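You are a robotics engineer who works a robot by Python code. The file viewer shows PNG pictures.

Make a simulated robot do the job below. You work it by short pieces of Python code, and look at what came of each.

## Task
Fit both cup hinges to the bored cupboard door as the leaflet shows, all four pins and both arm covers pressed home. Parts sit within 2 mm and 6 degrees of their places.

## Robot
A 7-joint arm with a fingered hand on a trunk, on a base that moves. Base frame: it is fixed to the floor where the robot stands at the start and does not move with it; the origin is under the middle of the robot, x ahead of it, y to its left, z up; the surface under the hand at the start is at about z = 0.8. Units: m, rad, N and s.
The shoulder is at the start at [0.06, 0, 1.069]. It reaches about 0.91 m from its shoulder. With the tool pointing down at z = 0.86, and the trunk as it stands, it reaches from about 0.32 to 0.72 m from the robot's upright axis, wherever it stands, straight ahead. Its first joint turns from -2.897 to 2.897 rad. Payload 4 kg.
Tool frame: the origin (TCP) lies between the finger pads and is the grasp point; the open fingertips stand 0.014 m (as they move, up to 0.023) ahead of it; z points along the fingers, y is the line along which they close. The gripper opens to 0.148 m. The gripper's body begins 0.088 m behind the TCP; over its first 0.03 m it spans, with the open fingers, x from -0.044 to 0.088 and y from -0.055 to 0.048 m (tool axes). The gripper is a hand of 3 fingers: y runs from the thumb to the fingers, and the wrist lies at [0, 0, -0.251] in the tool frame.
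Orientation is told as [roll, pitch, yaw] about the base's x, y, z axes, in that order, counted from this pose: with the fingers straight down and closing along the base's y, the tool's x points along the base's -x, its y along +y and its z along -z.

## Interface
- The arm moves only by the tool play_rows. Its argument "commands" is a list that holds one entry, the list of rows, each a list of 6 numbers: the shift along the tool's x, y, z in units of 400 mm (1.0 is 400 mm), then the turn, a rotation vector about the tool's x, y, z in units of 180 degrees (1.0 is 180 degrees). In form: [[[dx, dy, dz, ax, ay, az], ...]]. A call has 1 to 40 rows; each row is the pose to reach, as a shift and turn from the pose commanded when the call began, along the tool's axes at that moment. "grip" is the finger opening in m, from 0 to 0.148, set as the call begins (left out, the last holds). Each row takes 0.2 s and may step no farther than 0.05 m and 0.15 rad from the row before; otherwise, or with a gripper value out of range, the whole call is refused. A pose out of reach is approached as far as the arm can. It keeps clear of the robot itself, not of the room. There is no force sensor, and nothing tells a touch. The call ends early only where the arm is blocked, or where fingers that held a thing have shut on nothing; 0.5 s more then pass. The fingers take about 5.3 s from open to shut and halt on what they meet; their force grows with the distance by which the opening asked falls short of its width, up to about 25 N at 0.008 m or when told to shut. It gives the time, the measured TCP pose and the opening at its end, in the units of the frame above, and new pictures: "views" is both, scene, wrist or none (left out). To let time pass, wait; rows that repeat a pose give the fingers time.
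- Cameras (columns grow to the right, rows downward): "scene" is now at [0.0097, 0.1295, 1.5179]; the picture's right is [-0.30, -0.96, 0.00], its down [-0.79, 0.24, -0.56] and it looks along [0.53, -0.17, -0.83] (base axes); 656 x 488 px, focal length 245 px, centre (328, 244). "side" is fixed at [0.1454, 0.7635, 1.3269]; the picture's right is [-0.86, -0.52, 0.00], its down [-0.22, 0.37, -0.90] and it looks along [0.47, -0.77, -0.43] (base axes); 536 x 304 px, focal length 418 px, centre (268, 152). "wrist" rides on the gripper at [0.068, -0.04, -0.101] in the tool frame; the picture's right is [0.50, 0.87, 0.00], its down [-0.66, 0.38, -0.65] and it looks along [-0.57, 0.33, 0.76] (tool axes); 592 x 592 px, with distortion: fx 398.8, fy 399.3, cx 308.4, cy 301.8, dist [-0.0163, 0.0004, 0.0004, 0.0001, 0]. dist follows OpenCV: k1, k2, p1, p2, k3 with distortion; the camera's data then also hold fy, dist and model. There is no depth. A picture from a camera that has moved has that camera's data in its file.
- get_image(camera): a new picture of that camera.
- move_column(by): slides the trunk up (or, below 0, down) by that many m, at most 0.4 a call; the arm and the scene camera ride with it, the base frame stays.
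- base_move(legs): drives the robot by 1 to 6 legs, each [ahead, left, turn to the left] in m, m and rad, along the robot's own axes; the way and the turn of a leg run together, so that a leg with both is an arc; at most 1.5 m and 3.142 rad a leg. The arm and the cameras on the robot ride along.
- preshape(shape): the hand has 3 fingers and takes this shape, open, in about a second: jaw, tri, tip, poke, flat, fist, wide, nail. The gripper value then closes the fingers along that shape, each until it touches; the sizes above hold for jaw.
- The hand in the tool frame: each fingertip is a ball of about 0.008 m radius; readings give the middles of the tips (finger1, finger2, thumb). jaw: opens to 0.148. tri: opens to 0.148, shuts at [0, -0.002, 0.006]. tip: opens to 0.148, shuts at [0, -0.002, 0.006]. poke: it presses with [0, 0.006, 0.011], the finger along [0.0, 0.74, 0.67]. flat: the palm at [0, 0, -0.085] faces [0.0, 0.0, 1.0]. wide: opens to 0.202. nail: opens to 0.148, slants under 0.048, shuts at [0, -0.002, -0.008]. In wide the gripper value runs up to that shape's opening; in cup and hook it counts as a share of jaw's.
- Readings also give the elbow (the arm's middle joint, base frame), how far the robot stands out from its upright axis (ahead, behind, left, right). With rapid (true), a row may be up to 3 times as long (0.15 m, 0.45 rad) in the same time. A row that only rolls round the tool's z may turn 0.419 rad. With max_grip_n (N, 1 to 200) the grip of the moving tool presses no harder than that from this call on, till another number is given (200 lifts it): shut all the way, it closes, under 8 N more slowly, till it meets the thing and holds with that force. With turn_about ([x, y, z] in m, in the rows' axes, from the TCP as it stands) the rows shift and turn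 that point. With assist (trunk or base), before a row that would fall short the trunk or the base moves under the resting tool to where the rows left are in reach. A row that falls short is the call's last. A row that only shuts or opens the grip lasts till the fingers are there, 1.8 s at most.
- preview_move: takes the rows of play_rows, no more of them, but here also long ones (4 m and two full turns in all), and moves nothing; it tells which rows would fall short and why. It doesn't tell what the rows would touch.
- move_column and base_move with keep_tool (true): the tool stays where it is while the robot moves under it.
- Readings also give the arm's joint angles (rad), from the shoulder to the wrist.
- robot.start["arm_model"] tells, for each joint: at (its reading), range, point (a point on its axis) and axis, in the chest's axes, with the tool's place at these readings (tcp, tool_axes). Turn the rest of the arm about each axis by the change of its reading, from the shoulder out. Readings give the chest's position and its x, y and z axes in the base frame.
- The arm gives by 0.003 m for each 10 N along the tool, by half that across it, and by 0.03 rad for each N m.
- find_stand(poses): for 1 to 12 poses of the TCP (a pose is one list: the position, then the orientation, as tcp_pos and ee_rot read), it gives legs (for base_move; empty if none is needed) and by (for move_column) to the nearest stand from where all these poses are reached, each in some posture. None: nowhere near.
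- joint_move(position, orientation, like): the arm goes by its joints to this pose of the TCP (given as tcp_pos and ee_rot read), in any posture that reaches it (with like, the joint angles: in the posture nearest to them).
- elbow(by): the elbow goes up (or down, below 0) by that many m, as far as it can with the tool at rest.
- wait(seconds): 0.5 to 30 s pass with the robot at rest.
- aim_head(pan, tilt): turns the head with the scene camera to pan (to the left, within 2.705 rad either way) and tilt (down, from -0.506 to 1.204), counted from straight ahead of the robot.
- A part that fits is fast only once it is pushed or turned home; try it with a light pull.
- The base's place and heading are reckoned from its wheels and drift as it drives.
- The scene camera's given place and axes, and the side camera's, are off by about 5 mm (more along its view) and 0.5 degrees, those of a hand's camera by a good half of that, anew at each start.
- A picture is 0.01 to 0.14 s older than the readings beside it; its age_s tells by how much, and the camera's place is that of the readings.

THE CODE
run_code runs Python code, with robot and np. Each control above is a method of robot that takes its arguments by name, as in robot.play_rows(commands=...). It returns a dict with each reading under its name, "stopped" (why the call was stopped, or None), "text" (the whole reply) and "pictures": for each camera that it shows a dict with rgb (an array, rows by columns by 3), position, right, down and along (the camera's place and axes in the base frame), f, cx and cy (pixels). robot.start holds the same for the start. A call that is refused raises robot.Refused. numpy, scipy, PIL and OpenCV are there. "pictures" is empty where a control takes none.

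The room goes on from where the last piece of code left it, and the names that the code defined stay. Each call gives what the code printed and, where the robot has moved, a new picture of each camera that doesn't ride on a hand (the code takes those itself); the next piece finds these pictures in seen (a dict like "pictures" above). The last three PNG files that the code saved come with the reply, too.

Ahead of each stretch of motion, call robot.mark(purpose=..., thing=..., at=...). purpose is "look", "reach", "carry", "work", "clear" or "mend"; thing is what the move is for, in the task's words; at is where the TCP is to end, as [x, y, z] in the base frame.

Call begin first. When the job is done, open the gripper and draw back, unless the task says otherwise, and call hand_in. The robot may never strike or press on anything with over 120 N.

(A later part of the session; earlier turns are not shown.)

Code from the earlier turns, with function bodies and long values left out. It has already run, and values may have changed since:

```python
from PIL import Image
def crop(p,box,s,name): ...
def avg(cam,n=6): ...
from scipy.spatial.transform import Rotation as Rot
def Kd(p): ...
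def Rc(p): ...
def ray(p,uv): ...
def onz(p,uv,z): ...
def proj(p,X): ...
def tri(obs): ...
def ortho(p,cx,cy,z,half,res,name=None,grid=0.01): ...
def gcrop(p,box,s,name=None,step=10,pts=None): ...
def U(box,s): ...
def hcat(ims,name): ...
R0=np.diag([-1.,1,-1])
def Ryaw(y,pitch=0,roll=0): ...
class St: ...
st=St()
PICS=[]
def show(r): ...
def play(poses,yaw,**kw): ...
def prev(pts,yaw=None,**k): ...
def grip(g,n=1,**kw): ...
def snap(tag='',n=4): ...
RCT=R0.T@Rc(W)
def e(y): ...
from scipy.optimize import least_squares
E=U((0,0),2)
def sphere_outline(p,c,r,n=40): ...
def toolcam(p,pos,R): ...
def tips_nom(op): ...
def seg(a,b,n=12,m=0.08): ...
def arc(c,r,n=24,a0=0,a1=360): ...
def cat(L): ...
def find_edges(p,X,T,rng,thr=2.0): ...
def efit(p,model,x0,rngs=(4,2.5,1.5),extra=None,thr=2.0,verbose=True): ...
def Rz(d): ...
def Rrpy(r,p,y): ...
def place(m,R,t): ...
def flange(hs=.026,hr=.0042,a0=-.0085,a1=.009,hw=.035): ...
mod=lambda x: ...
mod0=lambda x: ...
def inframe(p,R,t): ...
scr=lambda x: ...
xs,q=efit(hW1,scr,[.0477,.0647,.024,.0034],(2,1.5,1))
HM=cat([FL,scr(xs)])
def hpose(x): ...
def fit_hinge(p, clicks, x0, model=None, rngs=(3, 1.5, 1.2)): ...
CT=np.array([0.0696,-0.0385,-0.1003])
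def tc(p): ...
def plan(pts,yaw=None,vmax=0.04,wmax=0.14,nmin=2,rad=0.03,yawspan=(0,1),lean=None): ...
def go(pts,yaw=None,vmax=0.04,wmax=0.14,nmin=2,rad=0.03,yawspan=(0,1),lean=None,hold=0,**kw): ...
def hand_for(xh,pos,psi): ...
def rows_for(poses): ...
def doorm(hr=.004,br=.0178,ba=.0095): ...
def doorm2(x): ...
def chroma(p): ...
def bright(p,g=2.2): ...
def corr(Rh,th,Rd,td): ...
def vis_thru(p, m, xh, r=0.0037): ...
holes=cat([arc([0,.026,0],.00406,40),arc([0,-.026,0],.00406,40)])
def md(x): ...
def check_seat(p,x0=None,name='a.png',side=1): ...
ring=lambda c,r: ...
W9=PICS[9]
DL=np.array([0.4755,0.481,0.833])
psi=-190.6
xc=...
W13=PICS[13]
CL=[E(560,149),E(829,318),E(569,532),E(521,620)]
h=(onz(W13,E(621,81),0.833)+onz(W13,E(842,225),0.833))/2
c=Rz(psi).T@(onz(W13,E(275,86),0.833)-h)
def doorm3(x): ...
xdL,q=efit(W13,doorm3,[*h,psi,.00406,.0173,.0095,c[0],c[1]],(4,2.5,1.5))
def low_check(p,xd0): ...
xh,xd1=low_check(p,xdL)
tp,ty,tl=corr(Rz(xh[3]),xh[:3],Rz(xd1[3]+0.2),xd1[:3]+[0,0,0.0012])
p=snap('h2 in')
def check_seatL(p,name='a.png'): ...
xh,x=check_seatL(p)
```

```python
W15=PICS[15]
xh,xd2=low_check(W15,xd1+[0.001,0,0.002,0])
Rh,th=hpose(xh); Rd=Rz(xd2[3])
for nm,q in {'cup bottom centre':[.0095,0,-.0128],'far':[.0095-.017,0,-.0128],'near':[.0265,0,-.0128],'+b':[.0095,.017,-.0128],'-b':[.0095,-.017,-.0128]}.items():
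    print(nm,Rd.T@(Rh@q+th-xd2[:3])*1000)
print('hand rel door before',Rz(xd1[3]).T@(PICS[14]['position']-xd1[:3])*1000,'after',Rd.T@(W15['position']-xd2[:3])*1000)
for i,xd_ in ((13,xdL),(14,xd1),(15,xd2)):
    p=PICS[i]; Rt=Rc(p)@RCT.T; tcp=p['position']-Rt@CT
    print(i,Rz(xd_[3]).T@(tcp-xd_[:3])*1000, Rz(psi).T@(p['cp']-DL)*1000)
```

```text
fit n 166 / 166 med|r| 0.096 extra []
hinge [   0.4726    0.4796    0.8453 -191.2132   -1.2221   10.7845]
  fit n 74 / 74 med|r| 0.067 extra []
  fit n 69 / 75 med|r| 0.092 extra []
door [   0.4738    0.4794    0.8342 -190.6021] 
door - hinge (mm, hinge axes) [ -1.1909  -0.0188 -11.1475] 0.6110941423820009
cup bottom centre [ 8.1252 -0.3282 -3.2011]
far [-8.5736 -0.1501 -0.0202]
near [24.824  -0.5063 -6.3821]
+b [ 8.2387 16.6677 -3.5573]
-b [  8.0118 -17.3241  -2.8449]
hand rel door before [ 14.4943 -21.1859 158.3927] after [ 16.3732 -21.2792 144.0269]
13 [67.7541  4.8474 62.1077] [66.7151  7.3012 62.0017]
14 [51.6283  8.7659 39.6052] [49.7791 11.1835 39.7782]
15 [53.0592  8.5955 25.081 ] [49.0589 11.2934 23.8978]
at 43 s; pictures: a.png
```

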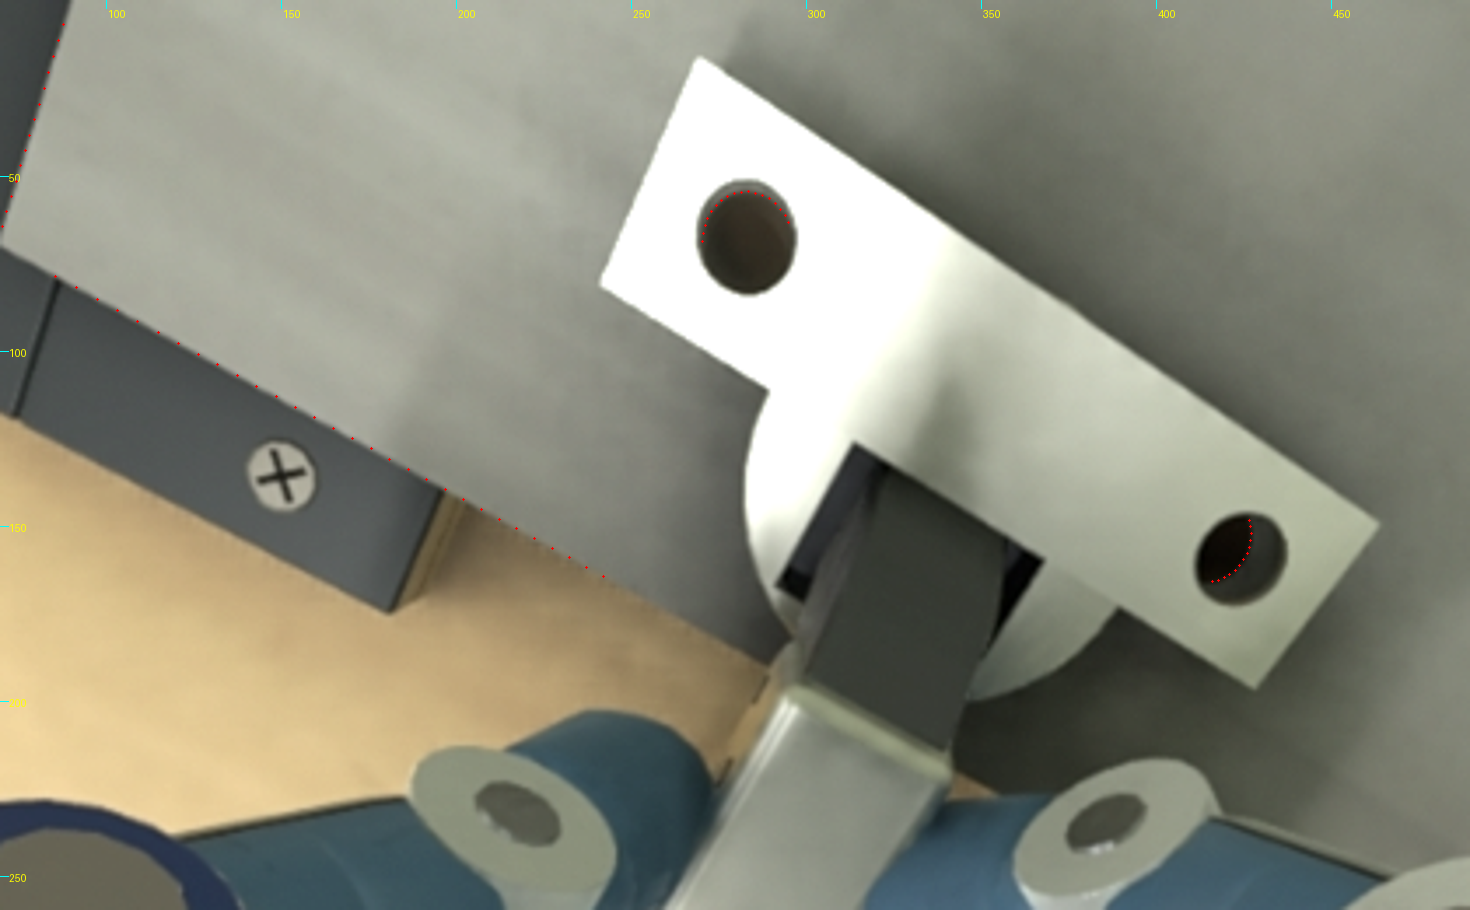

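```python
xin=fit_hinge(tc(W15),CL,xc,rngs=(8,5,3,1.5))
OFF=np.array([1.3,-2.43,0])/1000   # measured hand place minus commanded, door axes
def cmd_for(xin,cupb,pitch,dyaw=0,off=None):
    off=OFF if off is None else off
    Rh,th=hpose(xin); Rw=Rz(psi+dyaw)@Rrpy(0,pitch,0); RH=Rw@Rh.T
    org=DL+Rz(psi)@(np.array(cupb)-off)-Rw@[.0095,0,-.0128]
    eu=Rot.from_matrix(RH).as_euler('xyz',degrees=True)
    return org-RH@th,psi+((eu[2]-psi+180)%360-180),eu[:2]
tp,ty,tl=cmd_for(xin,[.0096,0,-.001],2.5); print(tp,ty,tl,st.p)
robot.mark(purpose='mend',thing='second cup hinge',at=tp.tolist())
r=go([tp],ty,lean=tl,vmax=0.002,wmax=0.03)
p=snap('h2 untilt')
def report(p,xd0):
    xh,xd2=low_check(p,xd0); Rh,th=hpose(xh); Rd=Rz(xd2[3])
    for nm,q in {'cup bottom centre':[.0095,0,-.0128],'far':[.0095-.017,0,-.0128],'near':[.0265,0,-.0128]}.items():
        print(nm,Rd.T@(Rh@q+th-xd2[:3])*1000)
    Rt=Rc(p)@RCT.T; tcp=p['position']-Rt@CT
    off=Rd.T@(tcp-xd2[:3])-Rz(psi).T@(p['cp']-DL); print('off',off*1000)
    xin=fit_hinge(tc(p),CL,xc,rngs=(8,5,3,1.5)); print('in hand',xin)
    return xh,xd2,xin,off
xh,xd2,xin,off=report(p,xd2)
```

```text
fit n 166 / 166 med|r| 0.099 extra []
[0.4257 0.4791 0.8666] -190.77182221038888 [-3.2564  8.8593] [0.4252 0.4789 0.8569]
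t 44.7 stopped None 
 cmd [0.4257 0.4791 0.8666] -190.77 tcp [0.4253, 0.4808, 0.8659] d(mm) [-0.4  1.7 -0.7] rot [ -3.27   8.82 169.19] open 0.022 
 tips [[0.0067, 0.0069, 0.0021], [-0.0067, 0.0081, 0.0017], [0.0001, -0.0207, 0.0058]] 
 q [-1.246, 0.391, -0.693, 2.32, 0.463, 0.403, 1.946] elbow [0.1907, 0.4196, 1.3675] chest [0.0599, 0.2813, 1.0693]
pic 16 cam in cmd tool [ 0.0679 -0.0392 -0.0998] rot [-0.0016 -0.0012  0.0011]
  fit n 106 / 166 med|r| 0.104 extra []
hinge [   0.4742    0.4796    0.8422 -188.2662    1.5527   -0.8493]
  fit n 72 / 75 med|r| 0.076 extra []
  fit n 71 / 74 med|r| 0.085 extra []
door [   0.4745    0.4789    0.8325 -190.5892] 
door - hinge (mm, hinge axes) [-0.4651  0.6167 -9.7356] -2.3230037716244
cup bottom centre [10.1317  0.1226 -2.9175]
far [-6.8524 -0.5664 -3.1695]
near [27.1159  0.8116 -2.6655]
off [ 1.2261 -2.8919 -0.0877]
  fit n 106 / 166 med|r| 0.115 extra []
in hand [-0.0451 -0.0073 -0.0315  2.0569  4.3698 -9.745 ]
at 45 s; pictures: scene, side, a.png
```

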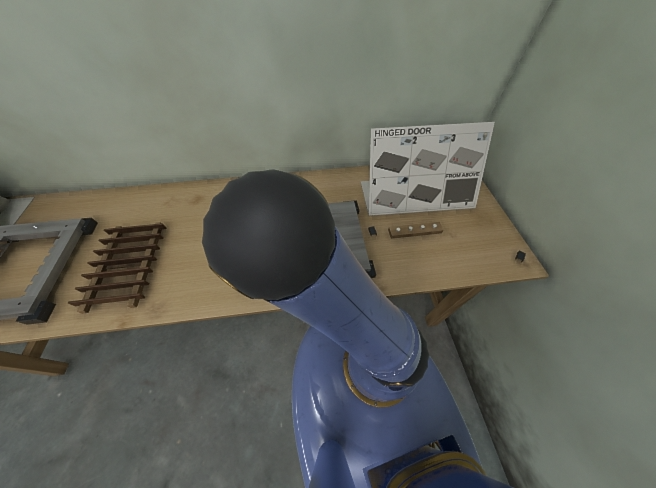

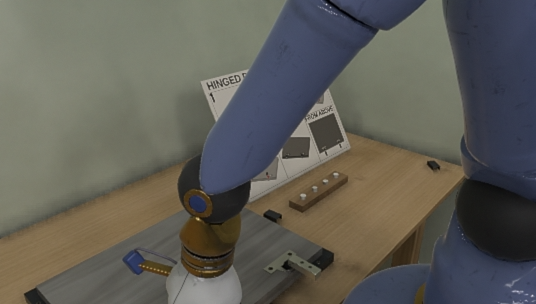

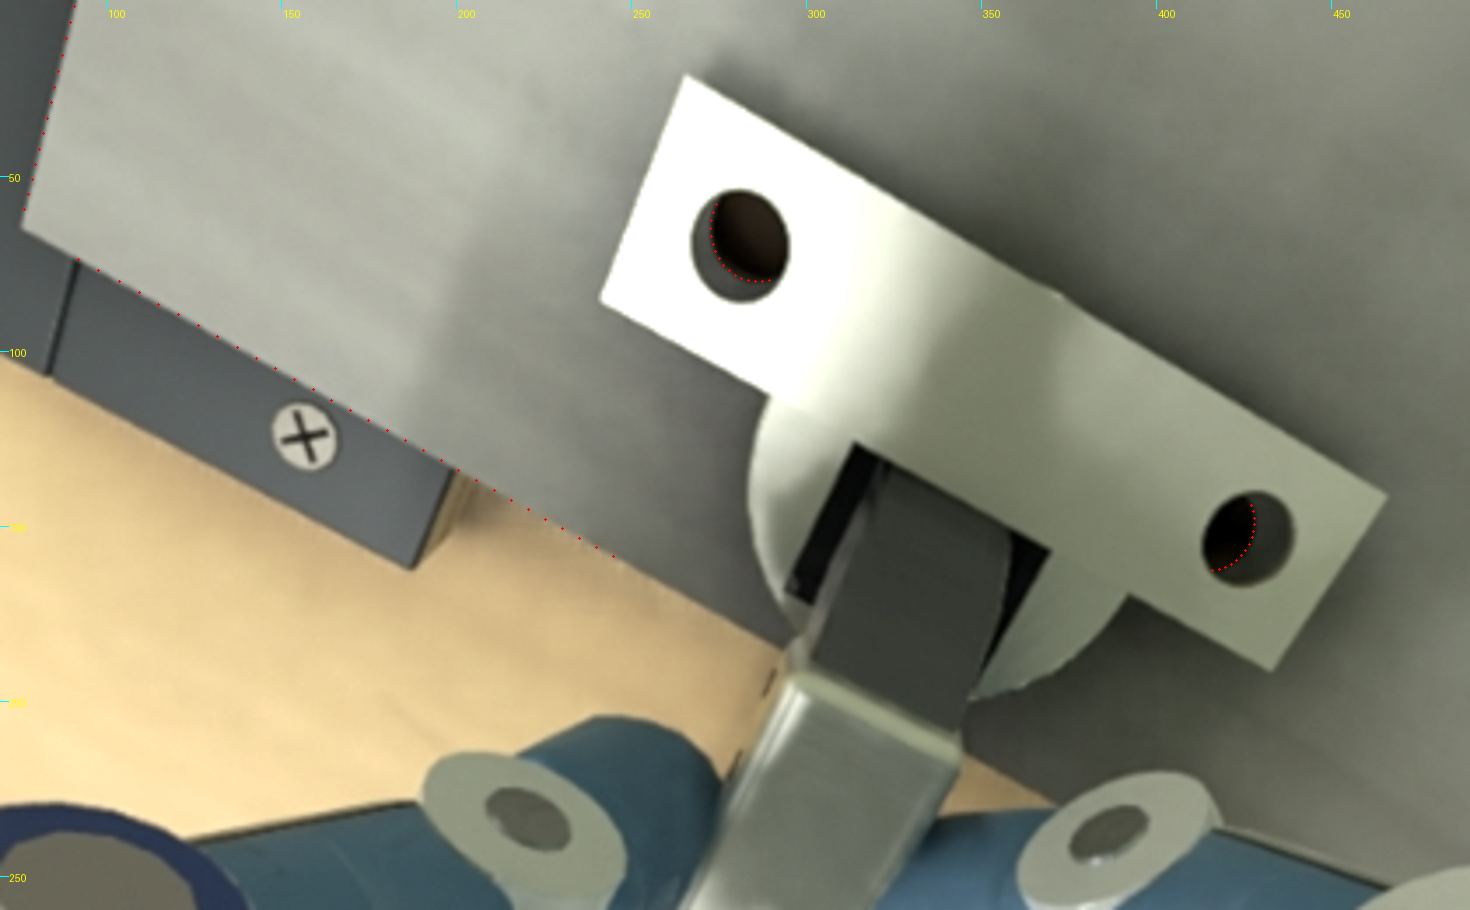

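```python
_fh=fit_hinge
def fit_hinge(p,clicks,x0,model=None,rngs=(3,1.5,1.2)):
    model=HM if model is None else model
    M=np.array([[0,-.026,0],[0,.026,0],[xs[0],0,xs[2]],[xs[1],0,xs[2]]])
    if clicks is not None:
        f=lambda x:np.r_[(proj(p,M@hpose(x)[0].T+x[:3])-np.array(clicks)).ravel(),x[4]*.05,x[5]*.05]
        x0=least_squares(f,x0,x_scale='jac').x
    best=None; rg=np.random.default_rng(0)
    for t in range(8):
        xi=np.array(x0,float)+(0 if t==0 else rg.normal(size=6)*[.001,.001,.002,1.5,1.5,2])
        try: x,q=efit(p,lambda x:place(model,*hpose(x)),xi,rngs,verbose=False)
        except Exception: continue
        X,T=place(model,*hpose(x)); q,n,ok=find_edges(p,X,T,1.5)
        sc=(ok&(abs(((proj(p,X)-q)*n).sum(1))<0.5)).sum()
        if best is None or sc>best[0]: best=(sc,x)
        if sc>0.87*len(X): break
    print('  hinge inliers',best[0],'/',len(X)); return best[1]
CL=[(281.4,70),(426.5,153.4),(283,270),(259,311)]
xh,xd2,xin,off=report(PICS[16],xd2)
gcrop(PICS[16],(170,0,490,380),3,'a.png',50,proj(PICS[16],place(HM,*hpose(xh))[0]))
```

```text
hinge inliers 165 / 166
hinge [   0.4744    0.4795    0.8428 -187.7018    3.0006   -0.5209]
  fit n 71 / 74 med|r| 0.091 extra []
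  fit n 71 / 74 med|r| 0.09 extra []
door [   0.4745    0.4789    0.8325 -190.5758] 
door - hinge (mm, hinge axes) [ -0.2162   0.656  -10.3375] -2.8739281525477907
cup bottom centre [ 9.7863  0.4953 -2.3581]
far [-7.1916 -0.357  -2.5127]
near [26.7642  1.3476 -2.2035]
off [ 1.2415 -2.8983 -0.088 ]
  hinge inliers 165 / 166
in hand [-0.0455 -0.0073 -0.031   2.6465  5.7251 -9.4471]
at 45 s; pictures: a.png
```

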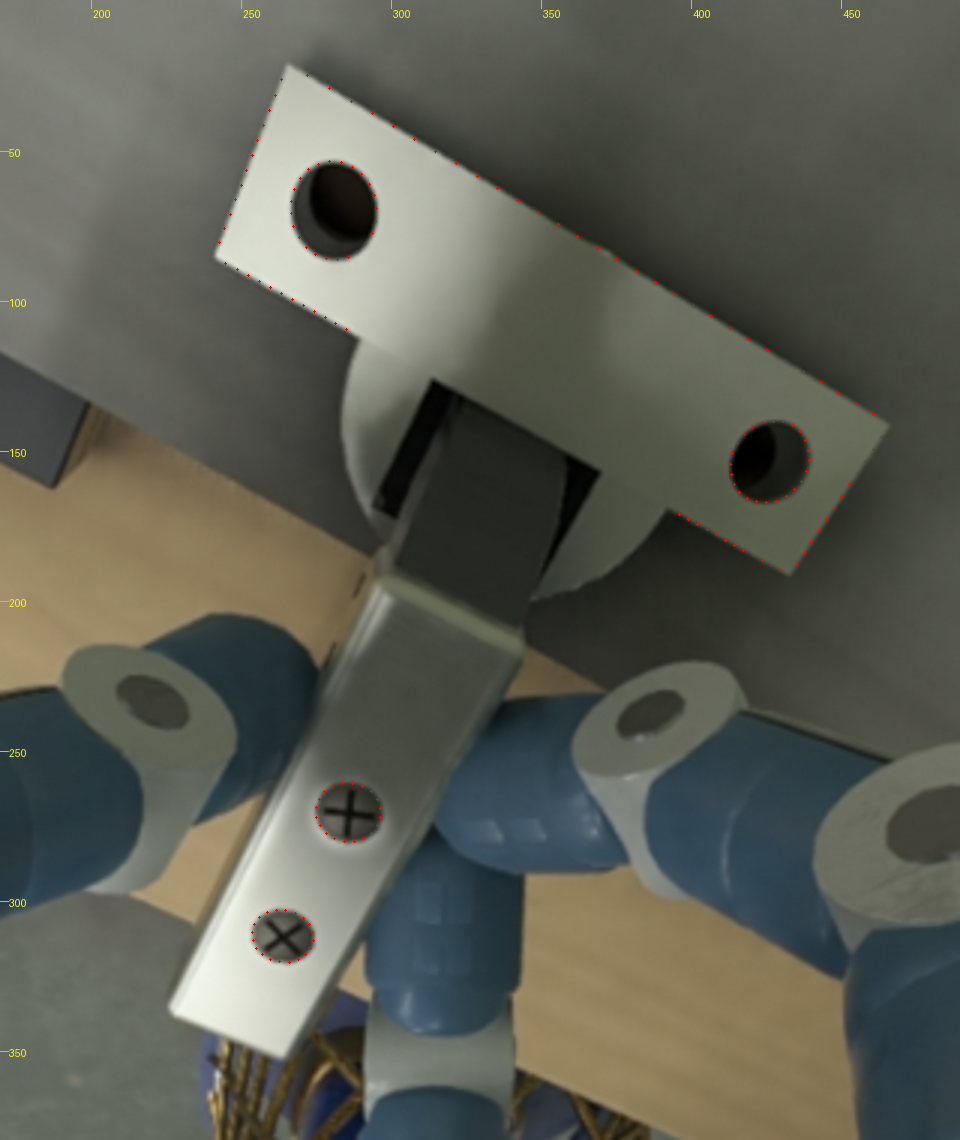

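```python
tp,ty,tl=cmd_for(xin,[.0096,0,-.008],0,off=off); print(tp,ty,tl,st.p)
robot.mark(purpose='carry',thing='second cup hinge',at=(tp-[0,0,.0035]).tolist())
r=go([tp+[0,0,0.004],tp],ty,lean=tl,vmax=0.0015,wmax=0.03,yawspan=(0,0.4),rad=0.001)
p=snap('h2 deeper')
xh,xd2,xin,off=report(p,xd2)
```

```text
[0.4253 0.4798 0.8603] -194.21761671241947 [-6.2325  9.1221] [0.4257 0.4791 0.8666]
t 46.7 stopped None 
 cmd [0.4253 0.4798 0.8603] -194.22 tcp [0.4263, 0.4803, 0.8592] d(mm) [ 1.   0.5 -1.1] rot [ -6.02   9.11 166.04] open 0.0218 
 tips [[0.0079, 0.0076, 0.0011], [-0.0061, 0.0068, 0.0018], [0.0001, -0.0207, 0.0058]] 
 q [-1.18, 0.377, -0.63, 2.356, 0.546, 0.333, 1.904] elbow [0.1939, 0.4123, 1.3726] chest [0.0599, 0.2813, 1.0693]
pic 17 cam in cmd tool [ 0.0672 -0.0399 -0.1007] rot [-0.0022  0.0009 -0.0034]
  hinge inliers 165 / 166
hinge [   0.4744    0.4793    0.8389 -190.8491    0.9286    1.137 ]
  fit n 70 / 76 med|r| 0.336 extra []
  fit n 57 / 65 med|r| 0.078 extra []
door [   0.4751    0.4784    0.835  -190.7295] 
door - hinge (mm, hinge axes) [-0.8853  0.7745 -3.9395] 0.11964060504740814
cup bottom centre [10.1299 -0.5863 -9.0448]
far [-6.8667 -0.5508 -8.7074]
near [27.1265 -0.6218 -9.3821]
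off [ 2.2265 -3.5184 -1.8429]
  hinge inliers 165 / 166
in hand [-0.0458 -0.0074 -0.0301  2.3362  6.5425 -8.3347]
at 47 s; pictures: scene, side, a.png
```

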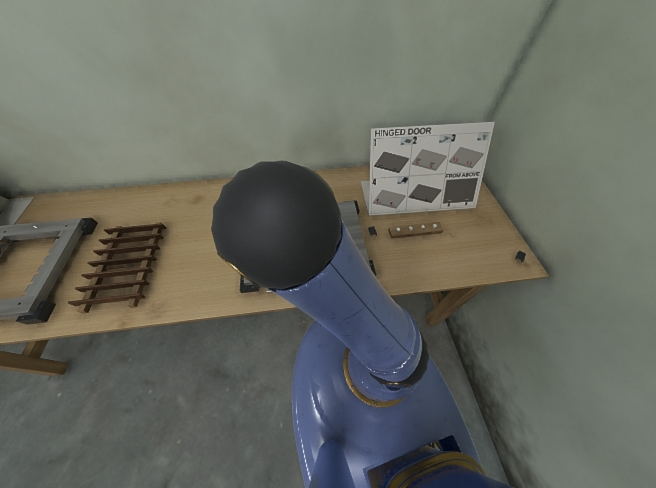

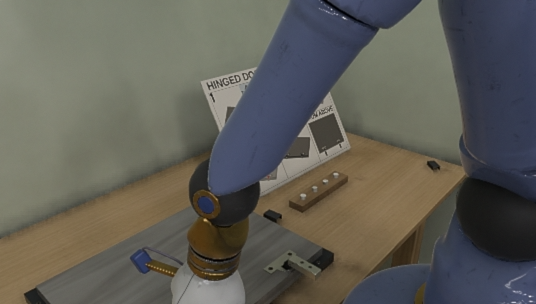

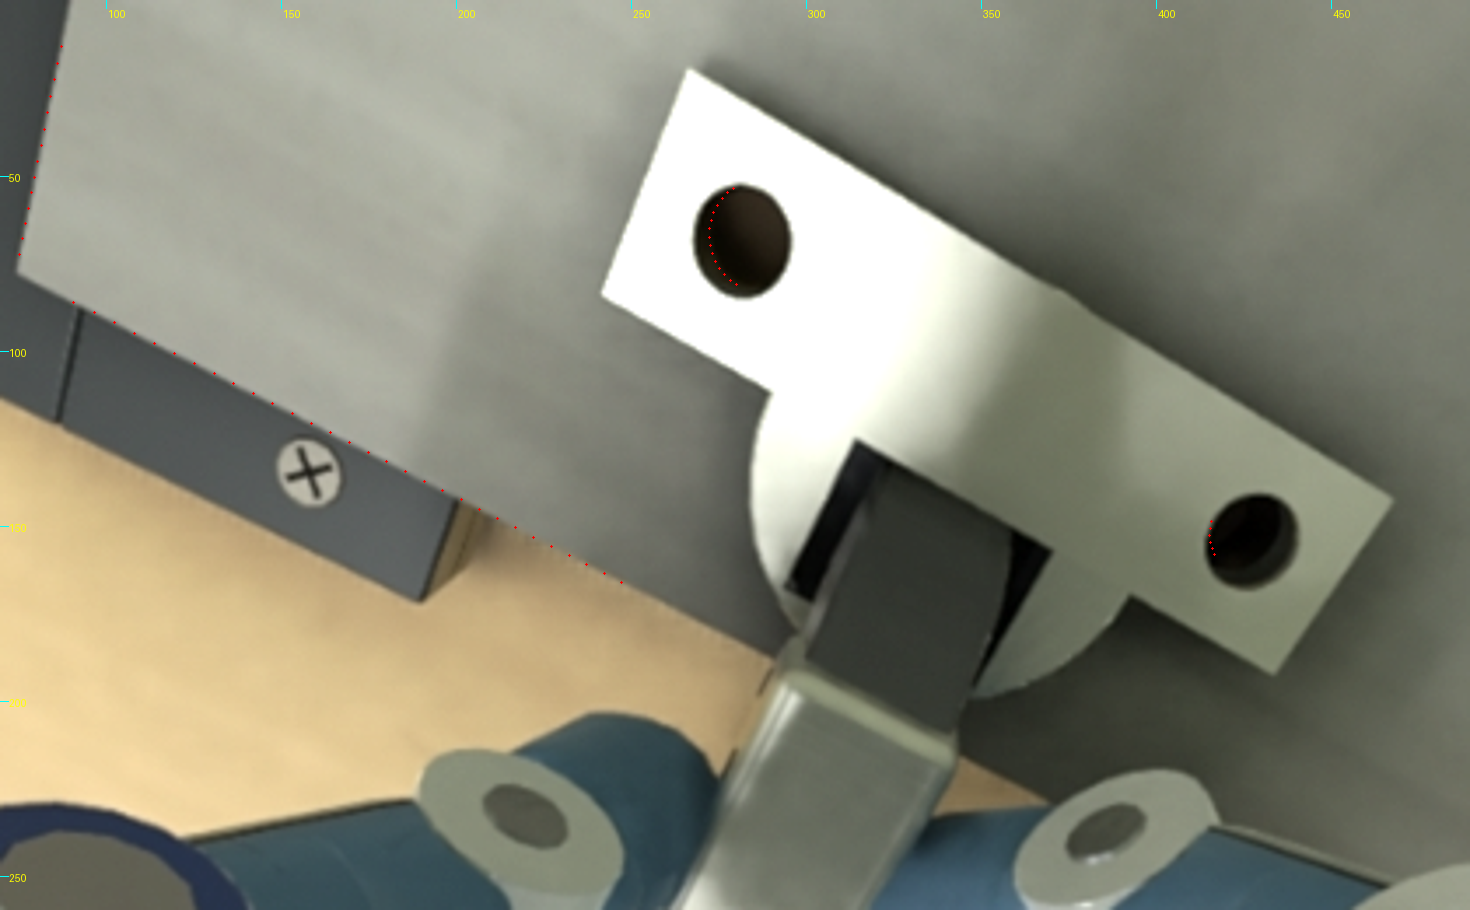

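```python
Rh,th=hpose(xh); cup=Rh@[.0095,0,-.009]+th
tp,ty,tl=corr(Rh,cup,Rz(xh[3]+0.3)@Rrpy(0.3,0,0),cup+[0,0,-0.004]); print(tp,ty,tl)
r=go([tp],ty,lean=tl,vmax=0.0015,wmax=0.03)
p=snap('h2 in')
xh,x=check_seatL(p)
```

```text
[0.4259 0.4791 0.8569] -193.99541791461942 [-6.7987  7.9497]
t 47.9 stopped None 
 cmd [0.4259 0.4791 0.8569] -194.0 tcp [0.4267, 0.4792, 0.8579] d(mm) [0.8 0.1 1. ] rot [ -6.82   8.14 165.93] open 0.0221 
 tips [[0.0079, 0.0076, 0.0011], [-0.0061, 0.0068, 0.0018], [0.0001, -0.0207, 0.0058]] 
 q [-1.117, 0.38, -0.583, 2.351, 0.585, 0.337, 1.848] elbow [0.2042, 0.4084, 1.3726] chest [0.0597, 0.2813, 1.0694]
pic 18 cam in cmd tool [ 0.0678 -0.0385 -0.1017] rot [-0.0023  0.0018 -0.0003]
  hinge inliers 166 / 166
hinge [   0.4745    0.4777    0.8357 -191.4134    0.1603   -0.0431]
  fit n 44 / 44 med|r| 0.09 extra []
[   0.8342 -190.648    -0.0001] flange above door 0.001513118734822294 yaw diff -0.765388588930648
at 48 s; pictures: scene, side, a.png
```

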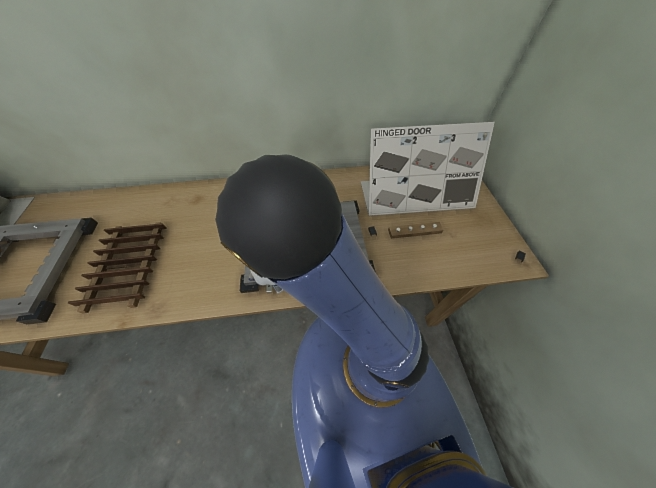

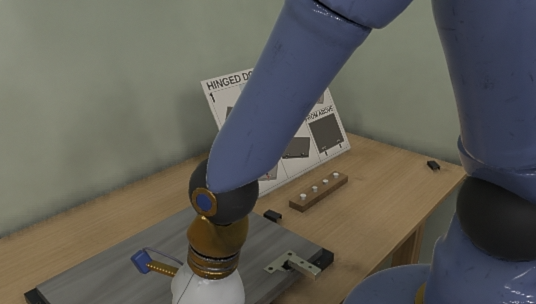

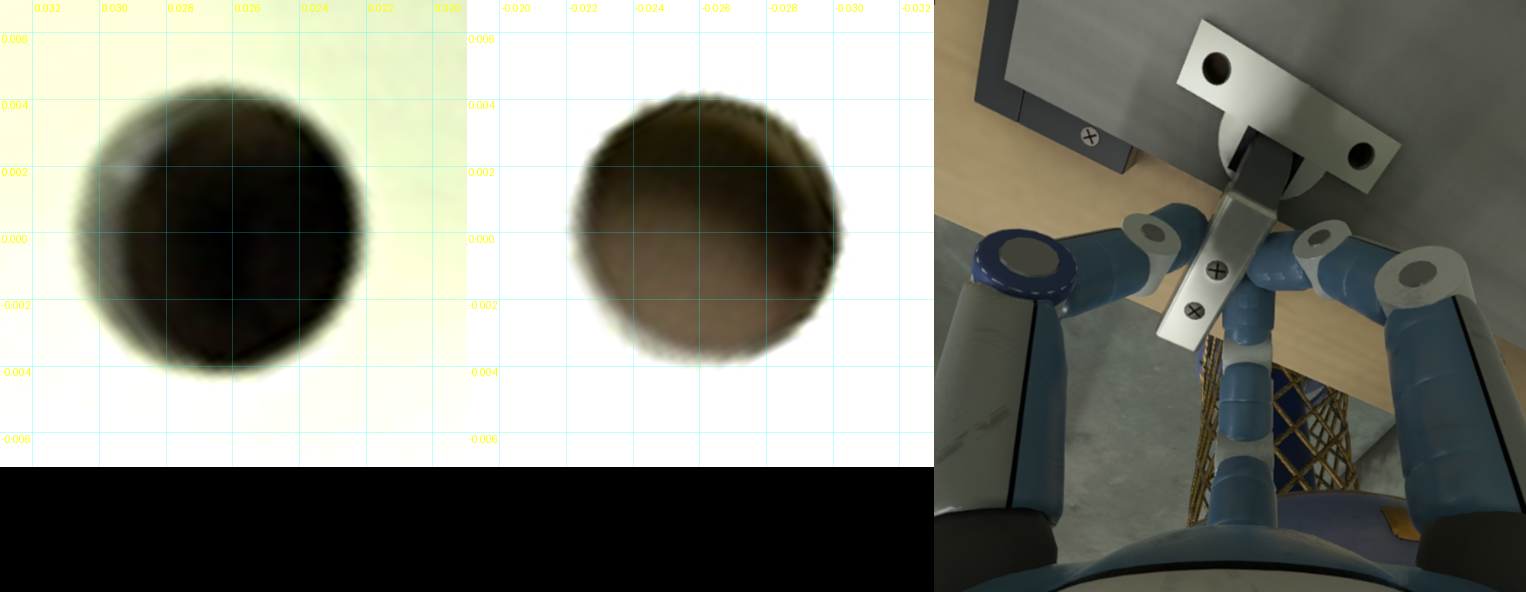

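```python
cup=xh[:3]+0.0095*e(xh[3])
tp,ty,tl=corr(Rz(xh[3]),cup,Rz(xh[3]+1.1),cup+0.0002*e(psi+90)); print(tp,ty,tl)
robot.mark(purpose='work',thing='second cup hinge',at=tp.tolist())
r=go([tp],ty,lean=tl,vmax=0.003)
p=snap('h2 squared'); xh,x=check_seatL(p,'a.png')
if abs(xh[3]-x[1])<1.0:
    robot.mark(purpose='clear',thing='second cup hinge',at=(st.p+[0,0,0.06]).tolist())
    r=grip(0.04)
    p=snap('h2 released'); xh,x=check_seatL(p,'b.png')
```

```text
[0.4259 0.4782 0.8569] -192.8954179146194 [-6.7987  7.9497]
t 48.6 stopped None 
 cmd [0.4259 0.4782 0.8569] -192.9 tcp [0.4266, 0.4787, 0.8579] d(mm) [0.7 0.5 1. ] rot [ -6.76   7.96 166.85] open 0.0221 
 tips [[0.0062, 0.0072, 0.0015], [-0.006, 0.006, 0.0022], [-0.0001, -0.0214, 0.0058]] 
 q [-1.105, 0.375, -0.572, 2.354, 0.585, 0.333, 1.829] elbow [0.2061, 0.4071, 1.3685] chest [0.0598, 0.2813, 1.0693]
pic 19 cam in cmd tool [ 0.0666 -0.0392 -0.1007] rot [-0.0024  0.0013  0.0016]
  hinge inliers 166 / 166
hinge [   0.4735    0.4785    0.8347 -190.9358    0.0275    0.1066]
  fit n 44 / 44 med|r| 0.041 extra []
[   0.8332 -190.5417   -0.0002] flange above door 0.0015754231166733579 yaw diff -0.39406172820909546
t 49.8 stopped None 
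 cmd [0.4259 0.4782 0.8569] -192.9 tcp [0.4262, 0.4791, 0.8572] d(mm) [0.3 0.9 0.3] rot [ -6.76   7.91 166.85] open 0.0398 
 tips [[0.0226, 0.0129, 0.0053], [-0.0227, 0.0134, 0.0045], [0.0001, -0.0286, 0.0061]] 
 q [-1.107, 0.377, -0.572, 2.354, 0.585, 0.333, 1.831] elbow [0.2061, 0.4071, 1.3685] chest [0.0598, 0.2811, 1.0693]
pic 20 cam in cmd tool [ 0.0667 -0.0387 -0.1005] rot [-0.0035  0.0007  0.0027]
  hinge inliers 165 / 166
hinge [   0.4735    0.4786    0.8346 -190.7414    0.1387   -0.2277]
  fit n 44 / 44 med|r| 0.087 extra []
[   0.8331 -190.5577   -0.0002] flange above door 0.0014871995964282902 yaw diff -0.18375020040548407
at 50 s; pictures: scene, side, a.png, b.png
```

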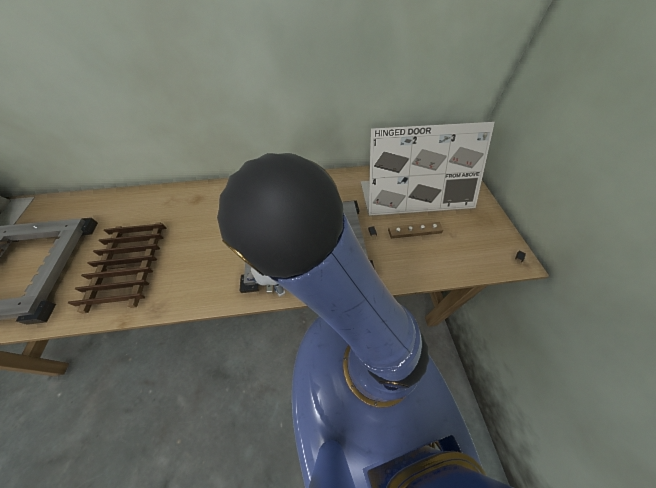

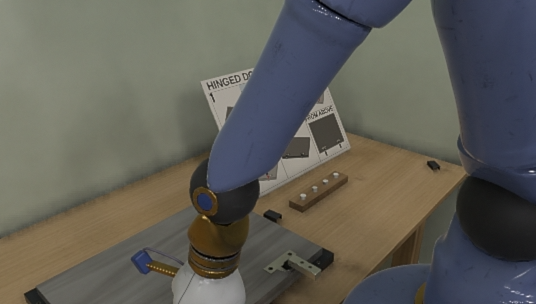

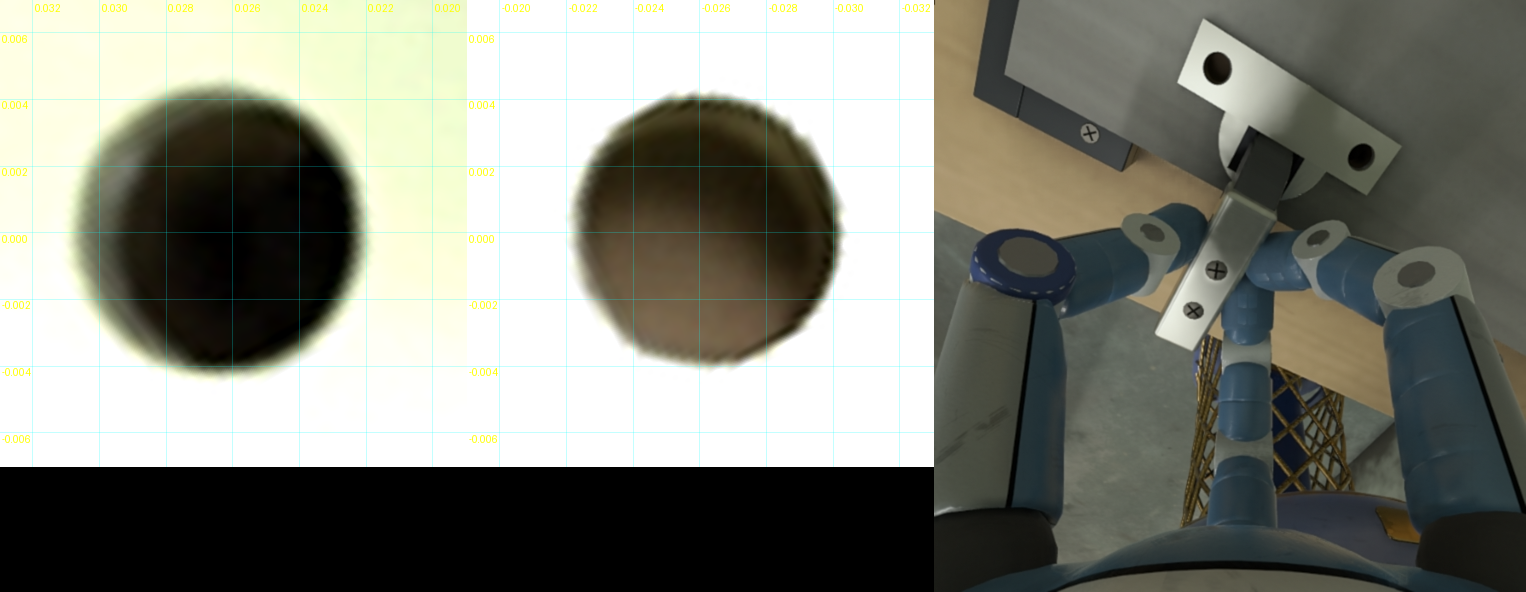

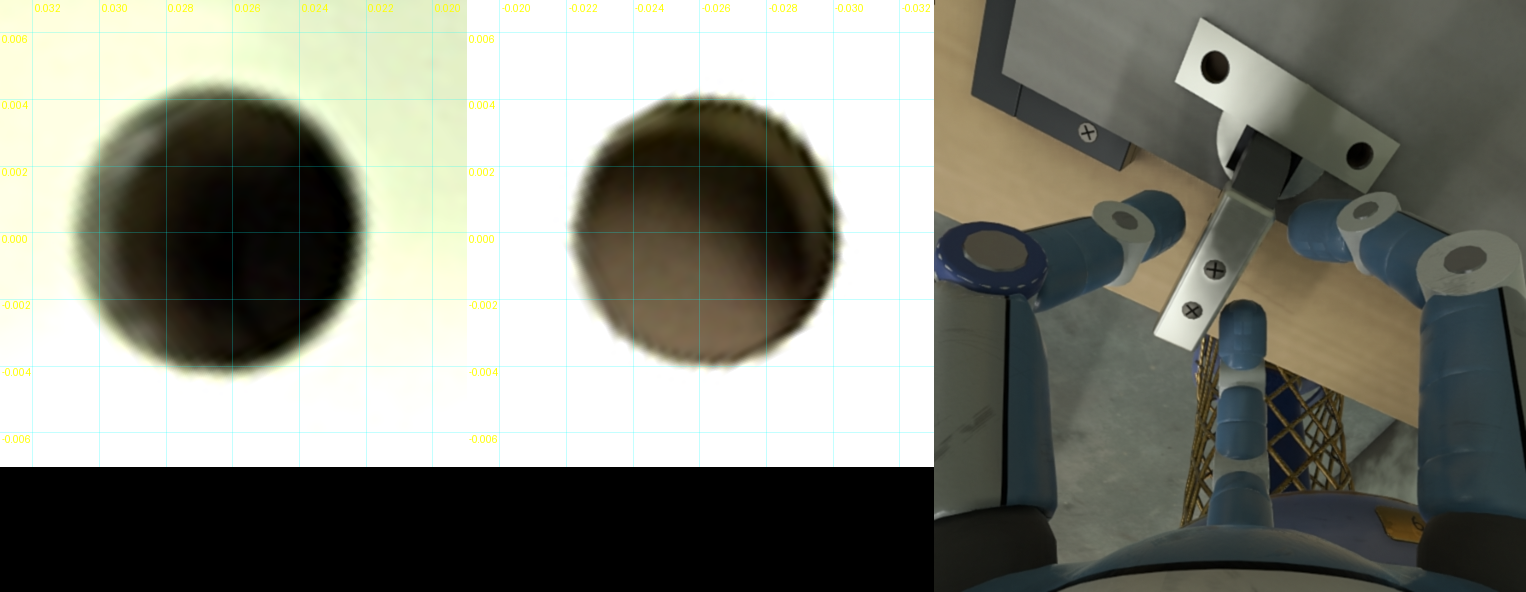

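```python
def tip_pts(q,c,r,a0,a1,n=14):
    o=np.array(q['position']); v=c-o; d=np.linalg.norm(v); v=v/d
    a=np.cross(Rc(q)[:,1],v);a/=np.linalg.norm(a);b=np.cross(v,a)   # a ~ right, b ~ down
    t=np.radians(np.linspace(a0,a1,n)); cc=c-v*r*r/d; rr=r*np.sqrt(1-r*r/d/d)
    return cc+rr*(np.outer(np.cos(t),a)+np.outer(np.sin(t),b)),-np.outer(np.sin(t),a)+np.outer(np.cos(t),b)
res=[]
ims=[]
for i,op in ((0,.148),(1,.055),(9,.052),(10,.052),(8,.045),(11,.045),(20,.04)):
    q=tc(PICS[i]); allp=[]
    for k,(a0,a1) in enumerate([(110,260),(190,350),(-100,45)] if op<.1 else [(160,280),(190,350),(-110,20)]):
        c0=R0@tips_nom(op)[k]; M=Rc(q)
        x,e_=efit(q,lambda x:tip_pts(q,c0+M[:,0]*x[0]+M[:,1]*x[1],x[2],a0,a1,24),[-.001,-.002,.009],(8,4,2),verbose=False)
        uv=proj(q,c0+M[:,0]*x[0]+M[:,1]*x[1])[0]; res.append((op,k,uv,x[2]/np.linalg.norm(c0-q['position'])))
        print(i,op,k,x*1000,uv); allp.append(proj(q,tip_pts(q,c0+M[:,0]*x[0]+M[:,1]*x[1],x[2],0,360,40)[0]))
    if i in(10,20): gcrop(PICS[i],(170,160,450,380),4,'a.png' if i==10 else 'b.png',20,np.vstack(allp))
```

```text
0 0.148 0 [ 1.7292 -3.6865  8.9066] [575.2588 136.9002]
0 0.148 1 [ 0.4298 -3.4127  9.1564] [306.478  407.3547]
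0 0.148 2 [ 0.3477 -4.8016  8.681 ] [ 39.4461 132.9281]
1 0.055 0 [ 2.024  -4.6272  8.9771] [411.852  211.3226]
1 0.055 1 [ 0.5805 -2.9667  9.198 ] [306.4343 339.0004]
1 0.055 2 [ 0.0417 -4.8621  8.8394] [202.793  210.5759]
9 0.052 0 [ 2.0952 -4.0006  9.0144] [407.4218 215.5943]
9 0.052 1 [ 0.722  -3.1363  9.2365] [306.7851 335.8701]
9 0.052 2 [ 0.3475 -4.7899  8.8225] [208.466  213.0276]
10 0.052 0 [ 1.9877 -3.9846  8.9627] [407.07   215.6462]
10 0.052 1 [ 0.7278 -3.1233  9.2339] [306.8    335.9036]
10 0.052 2 [ 0.2674 -4.7167  8.9498] [208.2032 213.2682]
8 0.045 0 [ 1.0351 -3.4123  8.8635] [393.2279 222.5901]
8 0.045 1 [-0.8767  0.1629 12.8052] [302.5732 338.0896]
8 0.045 2 [-0.3071 -4.9142  9.0099] [217.0985 217.7343]
11 0.045 0 [ 1.4634 -4.1948  8.9723] [394.6152 220.0483]
11 0.045 1 [ 0.8616 -2.8465  9.1853] [307.1222 330.2048]
11 0.045 2 [-0.1033 -4.738   8.8866] [217.7586 218.3054]
20 0.04 0 [ 0.0218 -2.4132  9.1436] [382.4177 229.3824]
20 0.04 1 [ 1.4132 -3.866   9.2018] [308.5649 322.8038]
20 0.04 2 [-1.1128 -5.2727  9.0386] [222.0814 220.1765]
at 50 s; pictures: a.png, b.png
```

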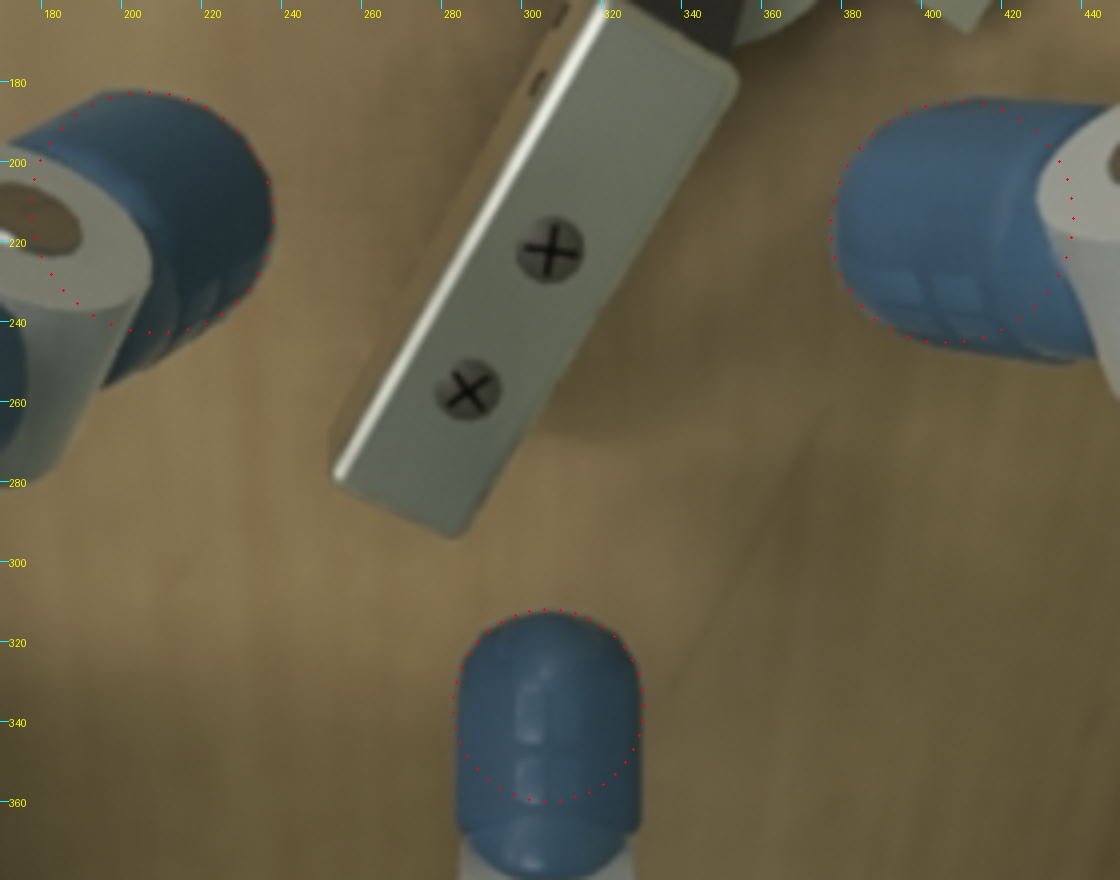

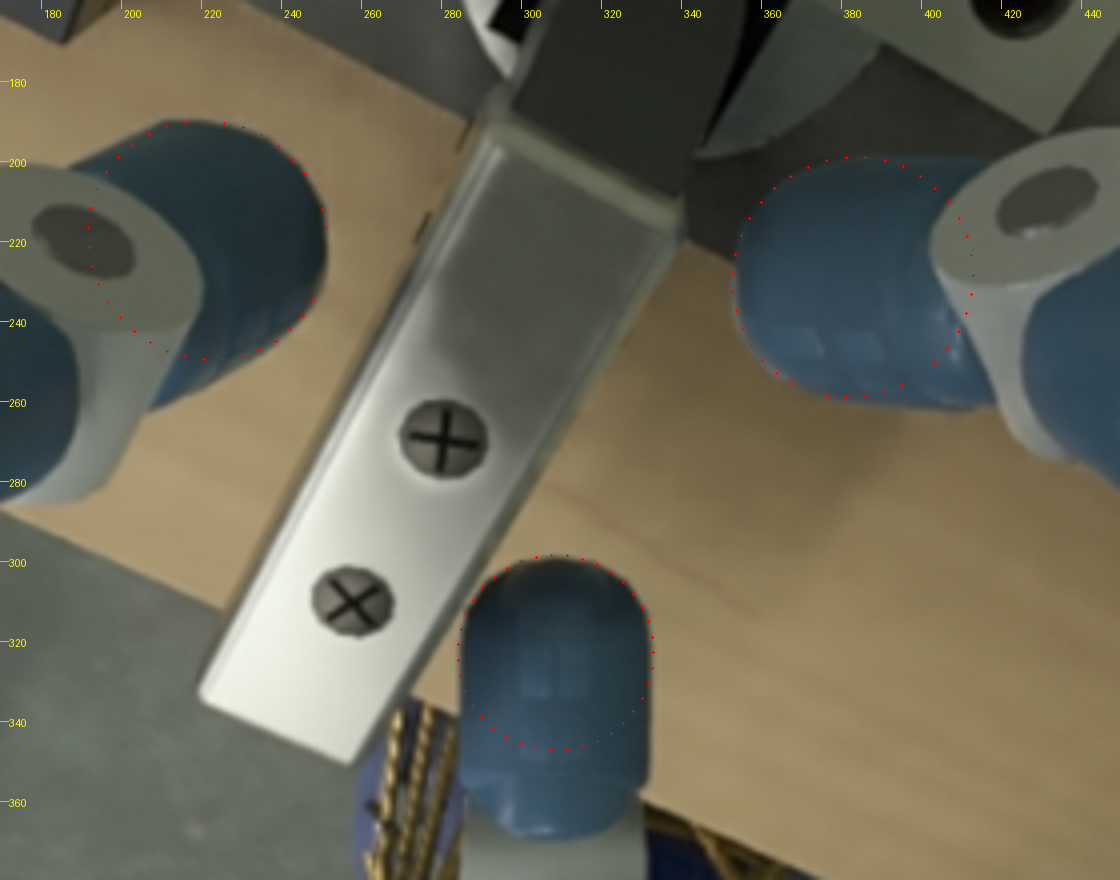

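```python
CH=R0@CT+np.array([0.0028,0.001,0.0025])
def hc(p): return toolcam(p,CH,R0@RCT)     # calibrated camera in the hand frame
def wc(p):                                  # calibrated camera in the base frame, at the commanded TCP
    RH=Rc(p)@(R0@RCT).T; return toolcam(p,p['cp']+RH@CH,Rc(p))
gcrop(W9,(130,350,250,570),6,'b.png',10)
YP=-100.6
pin=[np.array(v) for v in ([0.5022,0.0204,0.8262],[0.4941,-0.0238,0.8262],[0.486,-0.0677,0.8262],[0.4778,-0.1116,0.8262])]
robot.mark(purpose='reach',thing='first pin',at=(pin[0]+[0,0,0.004]).tolist())
r=go([st.p+[0,0,0.055],[0.505,0.30,0.905]],YP,lean=[0,0],yawspan=(0.12,1),vmax=0.035,grip=0.03)
c0=np.array(r['chest position'])
r=robot.base_move(legs=[[-0.042,-0.185,0.0]]); print(r['text']); st.last=r
st.p=st.p+(np.array(r['chest position'])-c0)*[1,1,0]; show(r)
p=snap('after base 2'); gcrop(p,(0,0,592,592),2,'a.png',50,proj(wc(p),pin))
```

```text
t 53.6 stopped None 
 cmd [0.505 0.3   0.905] -100.6 tcp [0.505, 0.2988, 0.9042] d(mm) [ 0.  -1.2 -0.8] rot [   0.06   -0.17 -100.73] open 0.0306 
 tips [[0.0199, 0.0104, 0.0061], [-0.0199, 0.0116, 0.0051], [0.0001, -0.023, 0.0058]] 
 q [-0.443, 0.367, -0.456, 2.087, 0.232, 0.737, 0.024] elbow [0.2662, 0.3338, 1.3716] chest [0.0598, 0.2811, 1.0693]
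t: 55.5
tcp_pos: [0.4633, 0.1169, 0.9049]
ee_rot: [0.001, -0.001, -1.758]
opening: 0.0306
shape: jaw
fingertips: [[0.0199, 0.0104, 0.0061], [-0.0199, 0.0116, 0.0051], [0.0001, -0.023, 0.0058]]
joint angles: [-0.445, 0.367, -0.456, 2.089, 0.232, 0.737, 0.026]
elbow: [0.2204, 0.1492, 1.3704]
trunk travel left (down, up): [-0.504, 0.086]
robot x, y, heading: [0.0165, 0.0984, -0.005]
stands out: [0.495, 0.311, 0.319, 0.301]
chest position: [0.0181, 0.0991, 1.0687]
chest axes: [[1.0, -0.0017, 0.0001], [0.0017, 1.0, 0.0002], [-0.0001, -0.0002, 1.0]]
head pan, tilt: [-0.3, 0.977]
t 55.5 stopped None 
 cmd [0.4633 0.118  0.905 ] -100.6 tcp [0.4633, 0.1169, 0.9049] d(mm) [ 0.  -1.1 -0.1] rot [   0.06   -0.06 -100.73] open 0.0306 
 tips [[0.0199, 0.0104, 0.0061], [-0.0199, 0.0116, 0.0051], [0.0001, -0.023, 0.0058]] 
 q [-0.445, 0.367, -0.456, 2.089, 0.232, 0.737, 0.026] elbow [0.2204, 0.1492, 1.3704] chest [0.0181, 0.0991, 1.0687]
pic 21 cam in cmd tool [ 0.0678 -0.0415 -0.0994] rot [-0.0015 -0.0013  0.0005]
at 56 s; pictures: scene, side, b.png, a.png
```

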